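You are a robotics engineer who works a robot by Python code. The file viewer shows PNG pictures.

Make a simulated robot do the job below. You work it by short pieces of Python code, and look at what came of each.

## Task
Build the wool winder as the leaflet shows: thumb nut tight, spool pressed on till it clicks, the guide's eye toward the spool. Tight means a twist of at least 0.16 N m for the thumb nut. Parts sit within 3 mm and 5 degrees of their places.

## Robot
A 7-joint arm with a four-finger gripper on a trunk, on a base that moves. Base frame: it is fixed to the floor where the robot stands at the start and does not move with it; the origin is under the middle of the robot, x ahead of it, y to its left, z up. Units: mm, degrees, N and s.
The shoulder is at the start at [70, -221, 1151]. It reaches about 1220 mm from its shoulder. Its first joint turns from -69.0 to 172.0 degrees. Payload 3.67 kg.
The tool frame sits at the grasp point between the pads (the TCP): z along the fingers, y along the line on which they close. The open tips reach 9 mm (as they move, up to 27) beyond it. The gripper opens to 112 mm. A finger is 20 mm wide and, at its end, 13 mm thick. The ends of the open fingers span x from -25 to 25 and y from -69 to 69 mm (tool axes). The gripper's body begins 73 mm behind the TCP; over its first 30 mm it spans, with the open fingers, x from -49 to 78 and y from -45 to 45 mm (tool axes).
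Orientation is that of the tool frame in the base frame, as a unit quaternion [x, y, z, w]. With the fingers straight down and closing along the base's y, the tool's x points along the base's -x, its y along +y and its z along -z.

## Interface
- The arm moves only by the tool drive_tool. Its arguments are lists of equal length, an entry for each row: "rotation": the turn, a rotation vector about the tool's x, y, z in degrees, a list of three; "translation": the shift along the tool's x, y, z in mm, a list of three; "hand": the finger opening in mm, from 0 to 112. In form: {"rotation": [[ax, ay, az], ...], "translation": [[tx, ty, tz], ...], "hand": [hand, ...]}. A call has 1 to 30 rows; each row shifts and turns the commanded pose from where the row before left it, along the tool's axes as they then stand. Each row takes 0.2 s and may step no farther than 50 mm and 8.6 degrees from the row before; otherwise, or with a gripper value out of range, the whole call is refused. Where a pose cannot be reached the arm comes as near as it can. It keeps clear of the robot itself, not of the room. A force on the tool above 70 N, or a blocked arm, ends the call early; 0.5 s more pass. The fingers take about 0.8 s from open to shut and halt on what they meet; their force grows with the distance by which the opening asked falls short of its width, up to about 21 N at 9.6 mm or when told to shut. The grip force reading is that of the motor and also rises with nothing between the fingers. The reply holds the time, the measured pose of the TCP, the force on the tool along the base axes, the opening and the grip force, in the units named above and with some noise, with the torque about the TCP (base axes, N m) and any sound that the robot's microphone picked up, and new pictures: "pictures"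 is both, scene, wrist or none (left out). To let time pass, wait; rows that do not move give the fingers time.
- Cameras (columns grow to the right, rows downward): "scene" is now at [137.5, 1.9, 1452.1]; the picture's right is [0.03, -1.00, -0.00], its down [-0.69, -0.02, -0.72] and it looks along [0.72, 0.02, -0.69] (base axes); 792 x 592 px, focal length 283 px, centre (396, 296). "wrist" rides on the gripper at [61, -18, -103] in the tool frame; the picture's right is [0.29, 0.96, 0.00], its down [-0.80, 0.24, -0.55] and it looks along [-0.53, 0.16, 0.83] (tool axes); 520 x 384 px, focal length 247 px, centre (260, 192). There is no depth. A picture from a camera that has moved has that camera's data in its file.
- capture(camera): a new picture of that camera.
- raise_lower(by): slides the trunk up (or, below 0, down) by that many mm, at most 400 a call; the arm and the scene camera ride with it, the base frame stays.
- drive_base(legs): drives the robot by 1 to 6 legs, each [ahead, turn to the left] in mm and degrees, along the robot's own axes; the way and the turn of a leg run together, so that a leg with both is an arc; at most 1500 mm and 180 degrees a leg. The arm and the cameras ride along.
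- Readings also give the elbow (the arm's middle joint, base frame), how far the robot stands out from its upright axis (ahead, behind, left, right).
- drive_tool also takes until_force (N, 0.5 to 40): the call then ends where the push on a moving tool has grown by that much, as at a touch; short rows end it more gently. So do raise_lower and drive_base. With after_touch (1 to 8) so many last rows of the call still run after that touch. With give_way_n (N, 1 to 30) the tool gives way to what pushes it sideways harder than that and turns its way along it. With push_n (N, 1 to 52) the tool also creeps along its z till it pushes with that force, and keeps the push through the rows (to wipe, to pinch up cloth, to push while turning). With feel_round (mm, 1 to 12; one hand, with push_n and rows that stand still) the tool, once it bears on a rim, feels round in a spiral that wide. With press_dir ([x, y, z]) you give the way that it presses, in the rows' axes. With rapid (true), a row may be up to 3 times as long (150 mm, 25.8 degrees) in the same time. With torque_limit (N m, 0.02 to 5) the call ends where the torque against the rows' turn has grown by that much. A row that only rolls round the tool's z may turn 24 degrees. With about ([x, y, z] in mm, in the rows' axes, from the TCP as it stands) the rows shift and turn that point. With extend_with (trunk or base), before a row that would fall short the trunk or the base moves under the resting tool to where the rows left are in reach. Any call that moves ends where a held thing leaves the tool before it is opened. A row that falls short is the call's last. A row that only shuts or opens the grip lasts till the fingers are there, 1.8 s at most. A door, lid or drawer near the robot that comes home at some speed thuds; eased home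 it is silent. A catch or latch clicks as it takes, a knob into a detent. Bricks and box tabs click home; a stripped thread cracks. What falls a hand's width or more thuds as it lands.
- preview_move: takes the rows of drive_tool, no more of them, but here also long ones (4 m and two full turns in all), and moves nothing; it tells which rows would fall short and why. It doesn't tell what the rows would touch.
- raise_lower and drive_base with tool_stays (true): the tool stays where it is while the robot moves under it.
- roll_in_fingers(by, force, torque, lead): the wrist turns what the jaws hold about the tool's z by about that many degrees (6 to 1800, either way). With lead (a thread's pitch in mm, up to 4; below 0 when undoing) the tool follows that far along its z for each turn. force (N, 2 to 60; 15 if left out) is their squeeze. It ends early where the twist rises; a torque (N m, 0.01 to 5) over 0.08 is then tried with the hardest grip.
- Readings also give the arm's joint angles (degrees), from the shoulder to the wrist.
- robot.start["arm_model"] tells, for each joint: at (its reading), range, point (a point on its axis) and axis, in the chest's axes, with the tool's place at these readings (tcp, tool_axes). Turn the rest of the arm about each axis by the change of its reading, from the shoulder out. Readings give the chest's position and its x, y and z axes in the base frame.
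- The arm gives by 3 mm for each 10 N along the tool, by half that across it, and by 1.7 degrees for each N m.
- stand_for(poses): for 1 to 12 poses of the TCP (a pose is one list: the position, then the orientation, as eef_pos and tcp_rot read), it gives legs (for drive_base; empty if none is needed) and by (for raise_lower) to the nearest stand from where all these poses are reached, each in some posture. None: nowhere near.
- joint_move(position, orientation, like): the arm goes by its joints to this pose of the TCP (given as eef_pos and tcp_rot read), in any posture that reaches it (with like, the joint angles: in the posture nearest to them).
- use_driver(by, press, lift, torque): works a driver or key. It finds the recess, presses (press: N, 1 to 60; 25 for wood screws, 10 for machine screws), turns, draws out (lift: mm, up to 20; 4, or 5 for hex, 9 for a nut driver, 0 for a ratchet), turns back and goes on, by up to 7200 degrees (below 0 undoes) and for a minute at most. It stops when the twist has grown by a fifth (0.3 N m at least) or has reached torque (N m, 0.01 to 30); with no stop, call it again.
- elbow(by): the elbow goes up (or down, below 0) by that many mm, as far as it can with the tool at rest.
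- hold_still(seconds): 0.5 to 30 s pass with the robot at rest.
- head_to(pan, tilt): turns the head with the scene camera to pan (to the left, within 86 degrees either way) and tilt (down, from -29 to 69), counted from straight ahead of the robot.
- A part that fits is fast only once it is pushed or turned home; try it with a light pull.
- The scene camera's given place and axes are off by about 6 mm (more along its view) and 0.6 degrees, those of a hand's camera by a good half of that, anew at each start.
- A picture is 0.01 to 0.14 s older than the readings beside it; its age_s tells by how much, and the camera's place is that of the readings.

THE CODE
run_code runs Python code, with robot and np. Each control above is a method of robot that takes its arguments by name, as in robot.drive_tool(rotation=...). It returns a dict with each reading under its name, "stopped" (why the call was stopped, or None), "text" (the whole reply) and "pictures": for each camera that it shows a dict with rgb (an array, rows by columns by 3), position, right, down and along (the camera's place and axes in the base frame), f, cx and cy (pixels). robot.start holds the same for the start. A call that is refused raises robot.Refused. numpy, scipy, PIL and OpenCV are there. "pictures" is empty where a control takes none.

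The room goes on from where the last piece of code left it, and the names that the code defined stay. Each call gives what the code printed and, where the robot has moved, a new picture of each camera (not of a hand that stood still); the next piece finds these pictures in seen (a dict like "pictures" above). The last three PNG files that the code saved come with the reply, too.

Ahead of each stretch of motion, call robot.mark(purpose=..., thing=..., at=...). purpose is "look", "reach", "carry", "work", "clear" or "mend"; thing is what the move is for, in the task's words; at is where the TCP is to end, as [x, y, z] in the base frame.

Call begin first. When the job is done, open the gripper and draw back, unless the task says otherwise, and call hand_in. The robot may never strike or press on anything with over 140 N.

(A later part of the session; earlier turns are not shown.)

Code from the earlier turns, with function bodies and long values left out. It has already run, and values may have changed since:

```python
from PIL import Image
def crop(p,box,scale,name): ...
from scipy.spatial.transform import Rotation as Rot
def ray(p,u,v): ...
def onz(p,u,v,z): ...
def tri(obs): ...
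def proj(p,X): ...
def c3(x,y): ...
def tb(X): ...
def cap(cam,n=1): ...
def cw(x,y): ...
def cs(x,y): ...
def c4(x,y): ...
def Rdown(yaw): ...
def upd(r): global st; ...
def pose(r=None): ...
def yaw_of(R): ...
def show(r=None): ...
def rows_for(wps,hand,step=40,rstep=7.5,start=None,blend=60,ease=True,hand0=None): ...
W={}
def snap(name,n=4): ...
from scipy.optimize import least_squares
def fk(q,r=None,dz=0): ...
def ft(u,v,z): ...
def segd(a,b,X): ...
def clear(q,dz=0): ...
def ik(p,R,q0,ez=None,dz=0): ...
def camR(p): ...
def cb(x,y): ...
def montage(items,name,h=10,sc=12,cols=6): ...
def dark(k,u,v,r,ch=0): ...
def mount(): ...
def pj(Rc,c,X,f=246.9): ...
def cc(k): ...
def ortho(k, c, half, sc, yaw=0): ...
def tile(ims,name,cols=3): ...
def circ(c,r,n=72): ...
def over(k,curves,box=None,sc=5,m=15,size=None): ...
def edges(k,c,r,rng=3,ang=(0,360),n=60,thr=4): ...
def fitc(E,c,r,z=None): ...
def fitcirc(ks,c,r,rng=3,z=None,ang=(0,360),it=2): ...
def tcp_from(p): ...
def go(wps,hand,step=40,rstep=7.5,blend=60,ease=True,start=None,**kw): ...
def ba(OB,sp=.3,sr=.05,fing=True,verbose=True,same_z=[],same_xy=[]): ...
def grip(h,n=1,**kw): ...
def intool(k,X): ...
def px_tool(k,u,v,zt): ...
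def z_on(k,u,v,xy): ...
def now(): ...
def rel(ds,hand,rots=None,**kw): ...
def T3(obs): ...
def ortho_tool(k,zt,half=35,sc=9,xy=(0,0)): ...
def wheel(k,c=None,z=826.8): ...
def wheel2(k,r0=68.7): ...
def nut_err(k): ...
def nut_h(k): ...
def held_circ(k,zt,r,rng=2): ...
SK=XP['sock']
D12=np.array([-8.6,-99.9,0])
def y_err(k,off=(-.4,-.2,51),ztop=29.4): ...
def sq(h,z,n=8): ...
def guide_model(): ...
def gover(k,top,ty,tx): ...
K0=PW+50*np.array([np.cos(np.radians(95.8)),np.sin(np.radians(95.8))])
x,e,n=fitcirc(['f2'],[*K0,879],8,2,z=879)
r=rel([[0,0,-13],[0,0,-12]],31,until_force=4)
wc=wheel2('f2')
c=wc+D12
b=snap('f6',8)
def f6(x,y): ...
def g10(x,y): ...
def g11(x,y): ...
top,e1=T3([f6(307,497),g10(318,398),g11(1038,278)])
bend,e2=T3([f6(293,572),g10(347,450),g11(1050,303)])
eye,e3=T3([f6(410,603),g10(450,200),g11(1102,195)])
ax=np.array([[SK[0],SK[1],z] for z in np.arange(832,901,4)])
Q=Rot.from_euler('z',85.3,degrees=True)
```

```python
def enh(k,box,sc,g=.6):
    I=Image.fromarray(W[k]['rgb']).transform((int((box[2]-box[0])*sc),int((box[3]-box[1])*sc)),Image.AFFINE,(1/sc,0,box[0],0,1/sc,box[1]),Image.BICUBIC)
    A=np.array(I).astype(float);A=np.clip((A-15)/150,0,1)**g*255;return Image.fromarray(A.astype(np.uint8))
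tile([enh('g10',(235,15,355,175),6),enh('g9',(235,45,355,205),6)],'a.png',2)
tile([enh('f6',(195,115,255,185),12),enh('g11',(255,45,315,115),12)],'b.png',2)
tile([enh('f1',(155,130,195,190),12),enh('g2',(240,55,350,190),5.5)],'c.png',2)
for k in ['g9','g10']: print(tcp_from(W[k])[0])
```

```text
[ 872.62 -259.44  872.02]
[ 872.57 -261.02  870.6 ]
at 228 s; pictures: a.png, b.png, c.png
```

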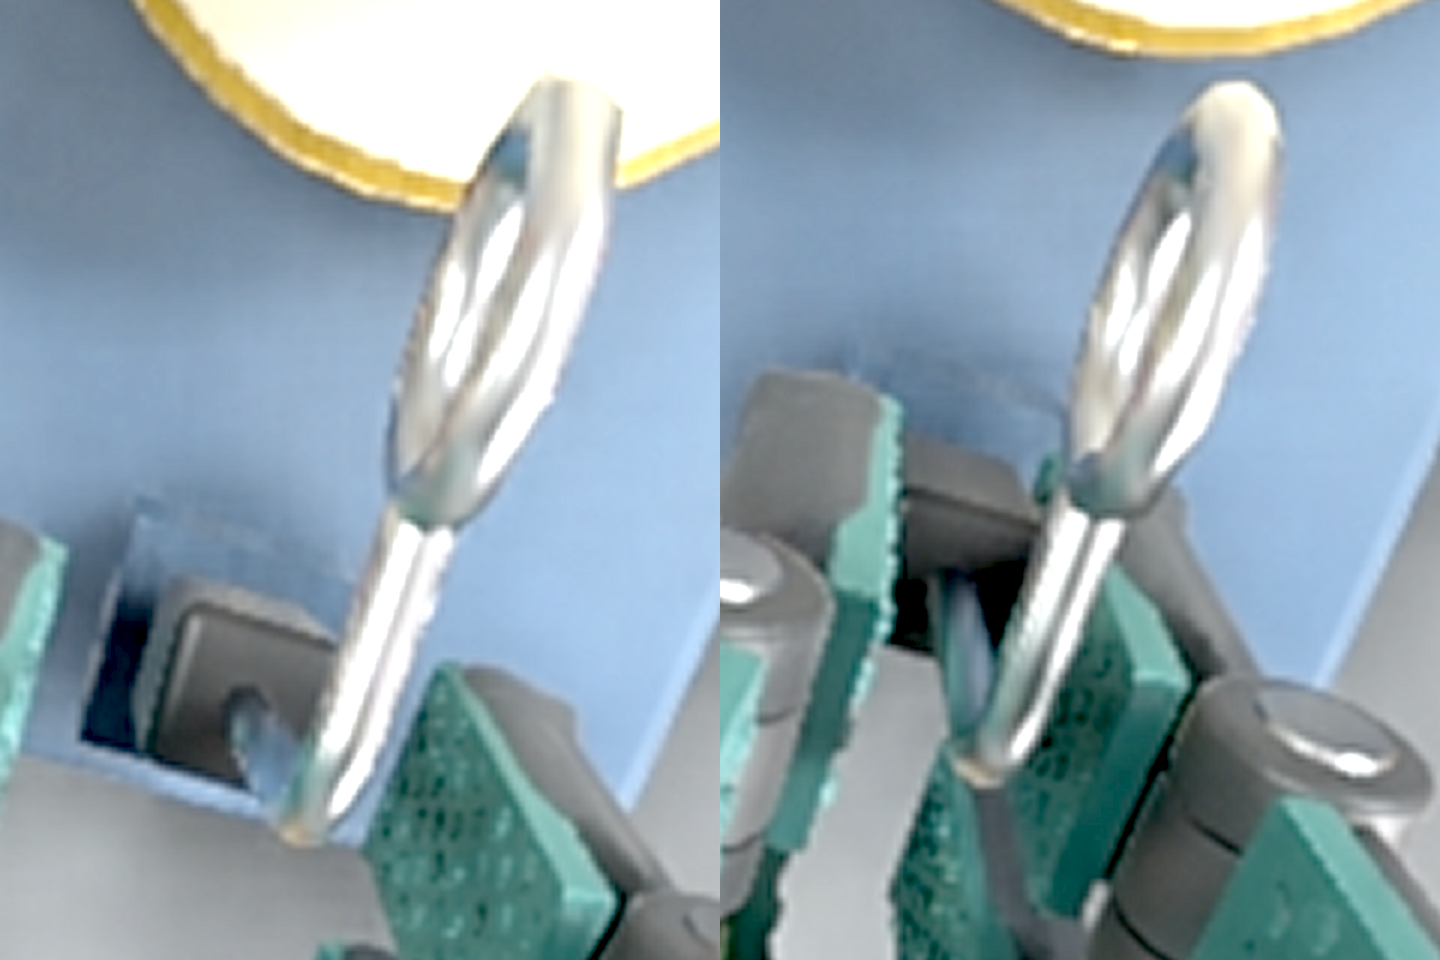

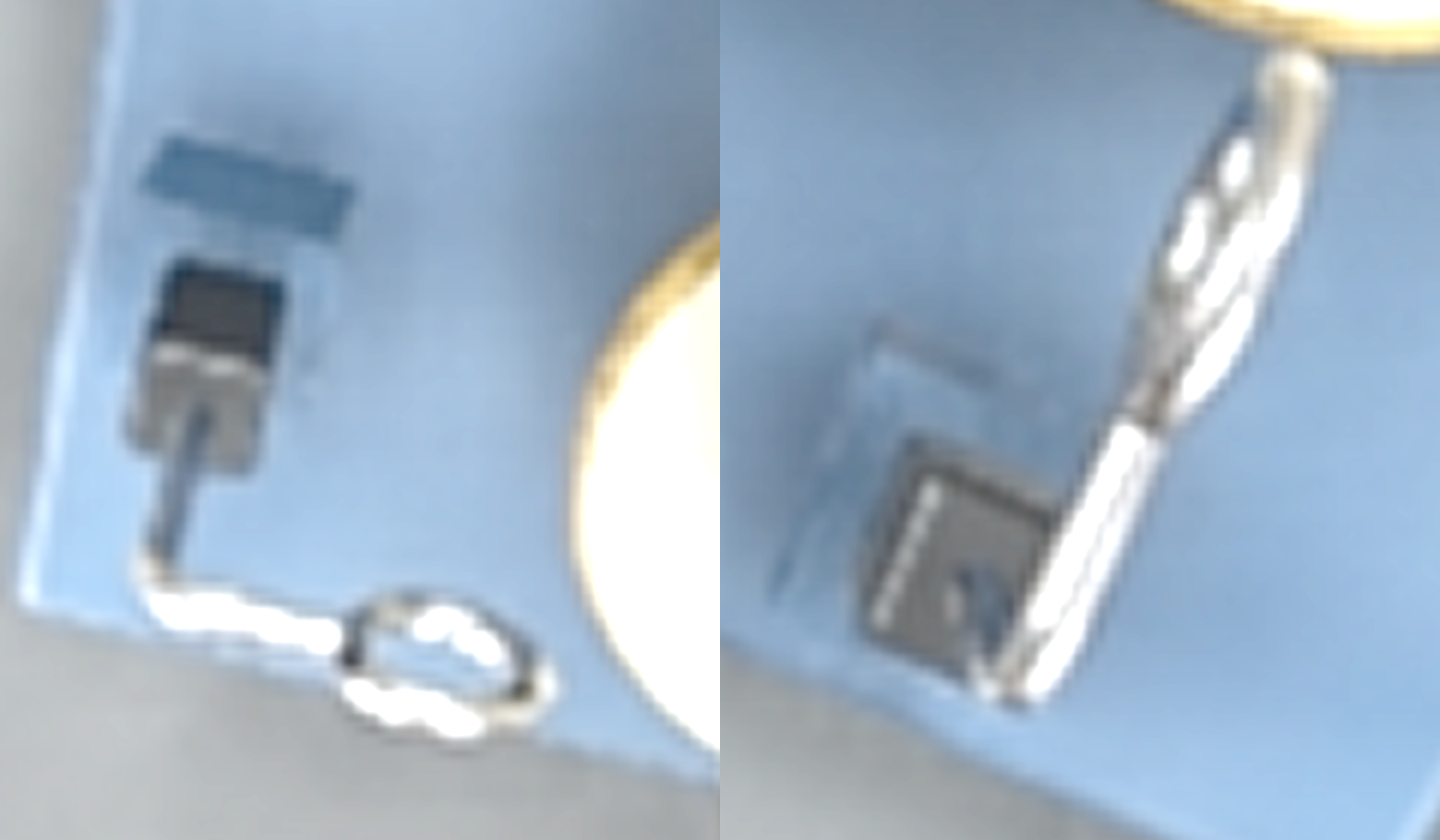

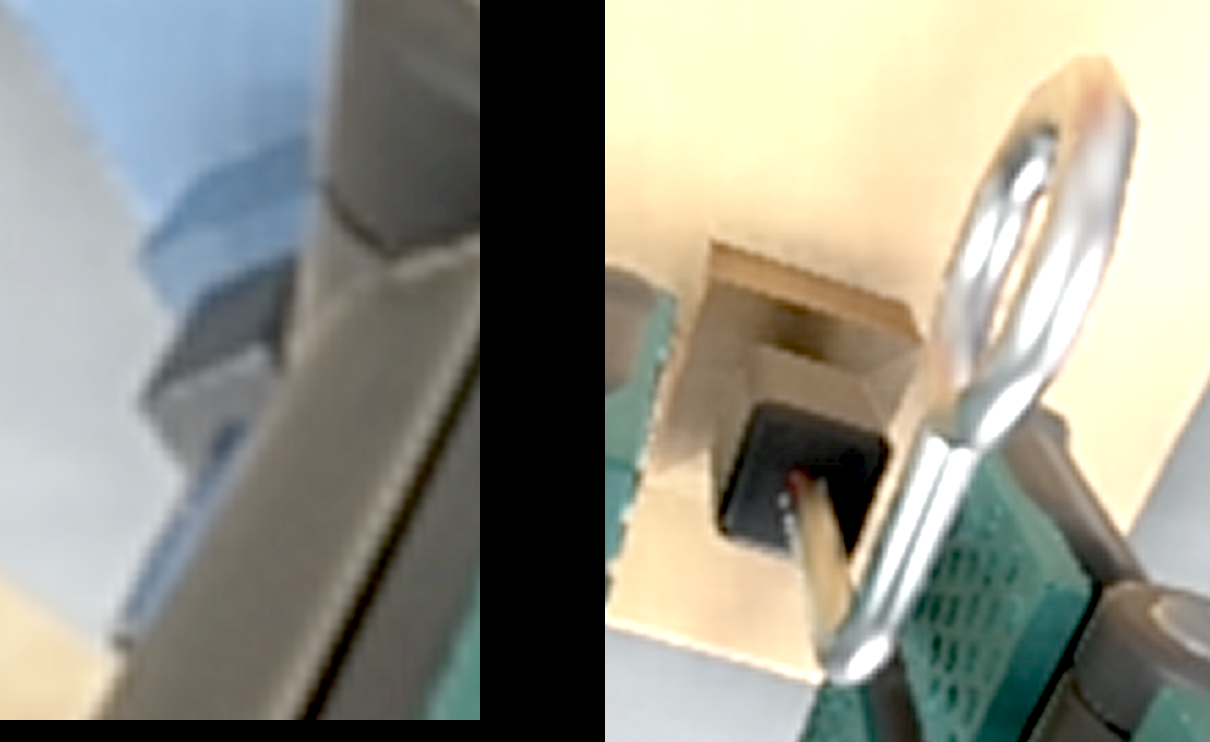

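```python
def A6(x,y): return ('f6',195+x/12,115+y/12)
def A11(x,y): return ('g11',255+(x-720)/12,45+y/12)
def A10(x,y): return ('g10',235+x/6,15+y/6)
def A1(x,y): return ('f1',155+x/12,130+y/12)
def A9(x,y): return ('g9',235+(x-720)/6,45+y/6)
def A2(x,y): return ('g2',240+(x-605)/5.5,55+y/5.5)
QB=Rot.from_euler('z',85.3,degrees=True)  # x toward spool, y toward robot
fixed=[(A6(140,185),[-11.2,11.2,0]),(A6(337,238),[11.2,11.2,0]),(A10(137,515),[11.2,11.2,0]),(A10(80,740),[-11.2,11.2,0]),(A11(872,345),[11.2,11.2,0]),(A11(770,615),[-11.2,11.2,0]),(A1(140,267),[-11.2,11.2,0])]
obs={'c++':[A6(272,368),A11(926,458),A10(188,594),A1(272,335)],'c-+':[A6(147,340),A11(864,635),A10(143,758),A1(140,402)],'c--':[A6(125,442)],'c+-':[A6(252,476)],
 'base':[A6(202,408),A11(968,578),A10(247,708),A1(232,432)],'bend':[A6(150,598),A11(1015,690),A10(298,820)],'J':[A6(345,640),A11(1143,425),A10(425,520)],'tip':[A6(558,690),A11(1297,48),A10(582,82)],
 'b++':[A6(288,280),A11(908,432),A10(176,572)],'b-+':[A6(172,252),A1(197,302)]}
ks=['f6','g11','g10','f1']
def model(m):
    h,L,H,bx,jx,tx=m
    return {'c++':[h,h,0],'c-+':[-h,h,0],'c--':[-h,-h,0],'c+-':[h,-h,0],'base':[0,0,0],'bend':[bx,0,H-1],'J':[jx,0,H],'tip':[tx,0,H],'b++':[h,h,-L],'b-+':[-h,h,-L]}
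def res(x,v=False):
    t,Q,m,N=x[:3],Rot.from_rotvec(np.radians(x[3:6])),x[6:12],dict(zip(ks,x[12:].reshape(-1,3)))
    r=[x[12:]/.8,[(m[0]-6.4)/.3,(m[3]-.5)/.6]]
    for (k,u,vv),X in fixed: r.append((proj(cc(k),SK+QB.apply(X)+N[k])-[u,vv])/.5)
    M=model(m)
    for n,o in obs.items():
        for k,u,vv in o:
            e=proj(cc(k),SK+QB.apply(t+Q.apply(M[n]))+N[k])-[u,vv];r.append(e/(.5 if k!='g10' else 1))
            if v: print(n,k,e)
    return np.concatenate(r)
s_=least_squares(res,np.r_[1,0,25,0,3,0,6.4,24,38,.5,18,36,np.zeros(12)],loss='soft_l1')
sd=np.sqrt(np.diag(np.linalg.inv(s_.jac.T@s_.jac)));res(s_.x,True);print(s_.x[:12],sd[:12],s_.x[12:]);MG=s_.x[6:12]
# same model on the holder and while pressed
def fitpose(ob,c0,Q0):
    M=model(MG)
    f=lambda x:np.concatenate([proj(cc(k),c0+Q0.apply(x[:3]+Rot.from_rotvec(np.radians(x[3:])).apply(M[n])))-[u,v] for n,o in ob.items() for k,u,v in o])
    s=least_squares(f,np.r_[0,0,30,0,0,0.],loss='soft_l1');return s.x,np.abs(s.fun).mean()
print('g9',fitpose({'base':[A9(952,590)],'bend':[A9(978,762)],'J':[A9(1095,510)],'tip':[A9(1245,85)],'c+-':[A9(1042,528)]},SK,QB))
print('holder',fitpose({'base':[A2(800,485),('p1',515/2.6,361/2.6),('p2',140/2.6,302/2.6)],'bend':[A2(852,660),('p1',502/2.6,405/2.6),('p2',50/2.6,357/2.6)],'J':[A2(953,440)],'tip':[A2(1100,58)],'c++':[A2(752,398)],'c-+':[A2(715,535)],'c+-':[A2(895,438)]},np.array([1086.5,273,821.5]),Rot.from_euler('z',106.3,degrees=True)))
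```

```text
c++ f6 [ 0.25 -0.24]
c++ g11 [-0.04  0.2 ]
c++ g10 [0.43 1.2 ]
c++ f1 [-0.2   1.02]
c-+ f6 [ 0.06 -0.5 ]
c-+ g11 [-0.93 -0.19]
c-+ g10 [ 0.31 -0.11]
c-+ f1 [-0.02 -0.29]
c-- f6 [0.08 0.45]
c+- f6 [-0.12  0.07]
base f6 [-0.17 -0.12]
base g11 [-0.01  0.55]
base g10 [-0.72 -0.82]
base f1 [0.96 0.18]
bend f6 [ 0.45 -0.34]
bend g11 [ 0.02 -0.09]
bend g10 [3.02 0.53]
J f6 [-0.57  0.06]
J g11 [-0.24 -0.53]
J g10 [-0.1   0.02]
tip f6 [-0.29 -0.04]
tip g11 [0.66 0.52]
tip g10 [-0.82 -1.05]
b++ f6 [0.23 0.27]
b++ g11 [ 0.08 -0.44]
b++ g10 [-0.3   0.83]
b-+ f6 [-0.11  0.1 ]
b-+ f1 [ 0.09 -0.18]
[ 2.12  0.29 25.01  0.08  4.01 -0.46  6.46 21.39 41.37 -0.03 16.91 37.39] [0.37 0.37 1.39 0.55 0.83 0.67 0.14 1.17 1.38 0.61 0.72 0.81] [-1.23  0.45 -0.19 -0.01  0.08 -0.06 -0.15  0.87 -1.14  0.1  -0.39  0.18]
g9 (array([-0.6 ,  0.34, 24.82, -0.74, -0.62, -1.54]), np.float64(0.8793526093137707))
holder (array([ 1.23, -2.9 , 25.03,  0.46,  5.18, -0.74]), np.float64(0.9722529776085334))
at 228 s; pictures: none, as the robot has not moved
```

Request:
hand_in()

```text
Handed in.
```

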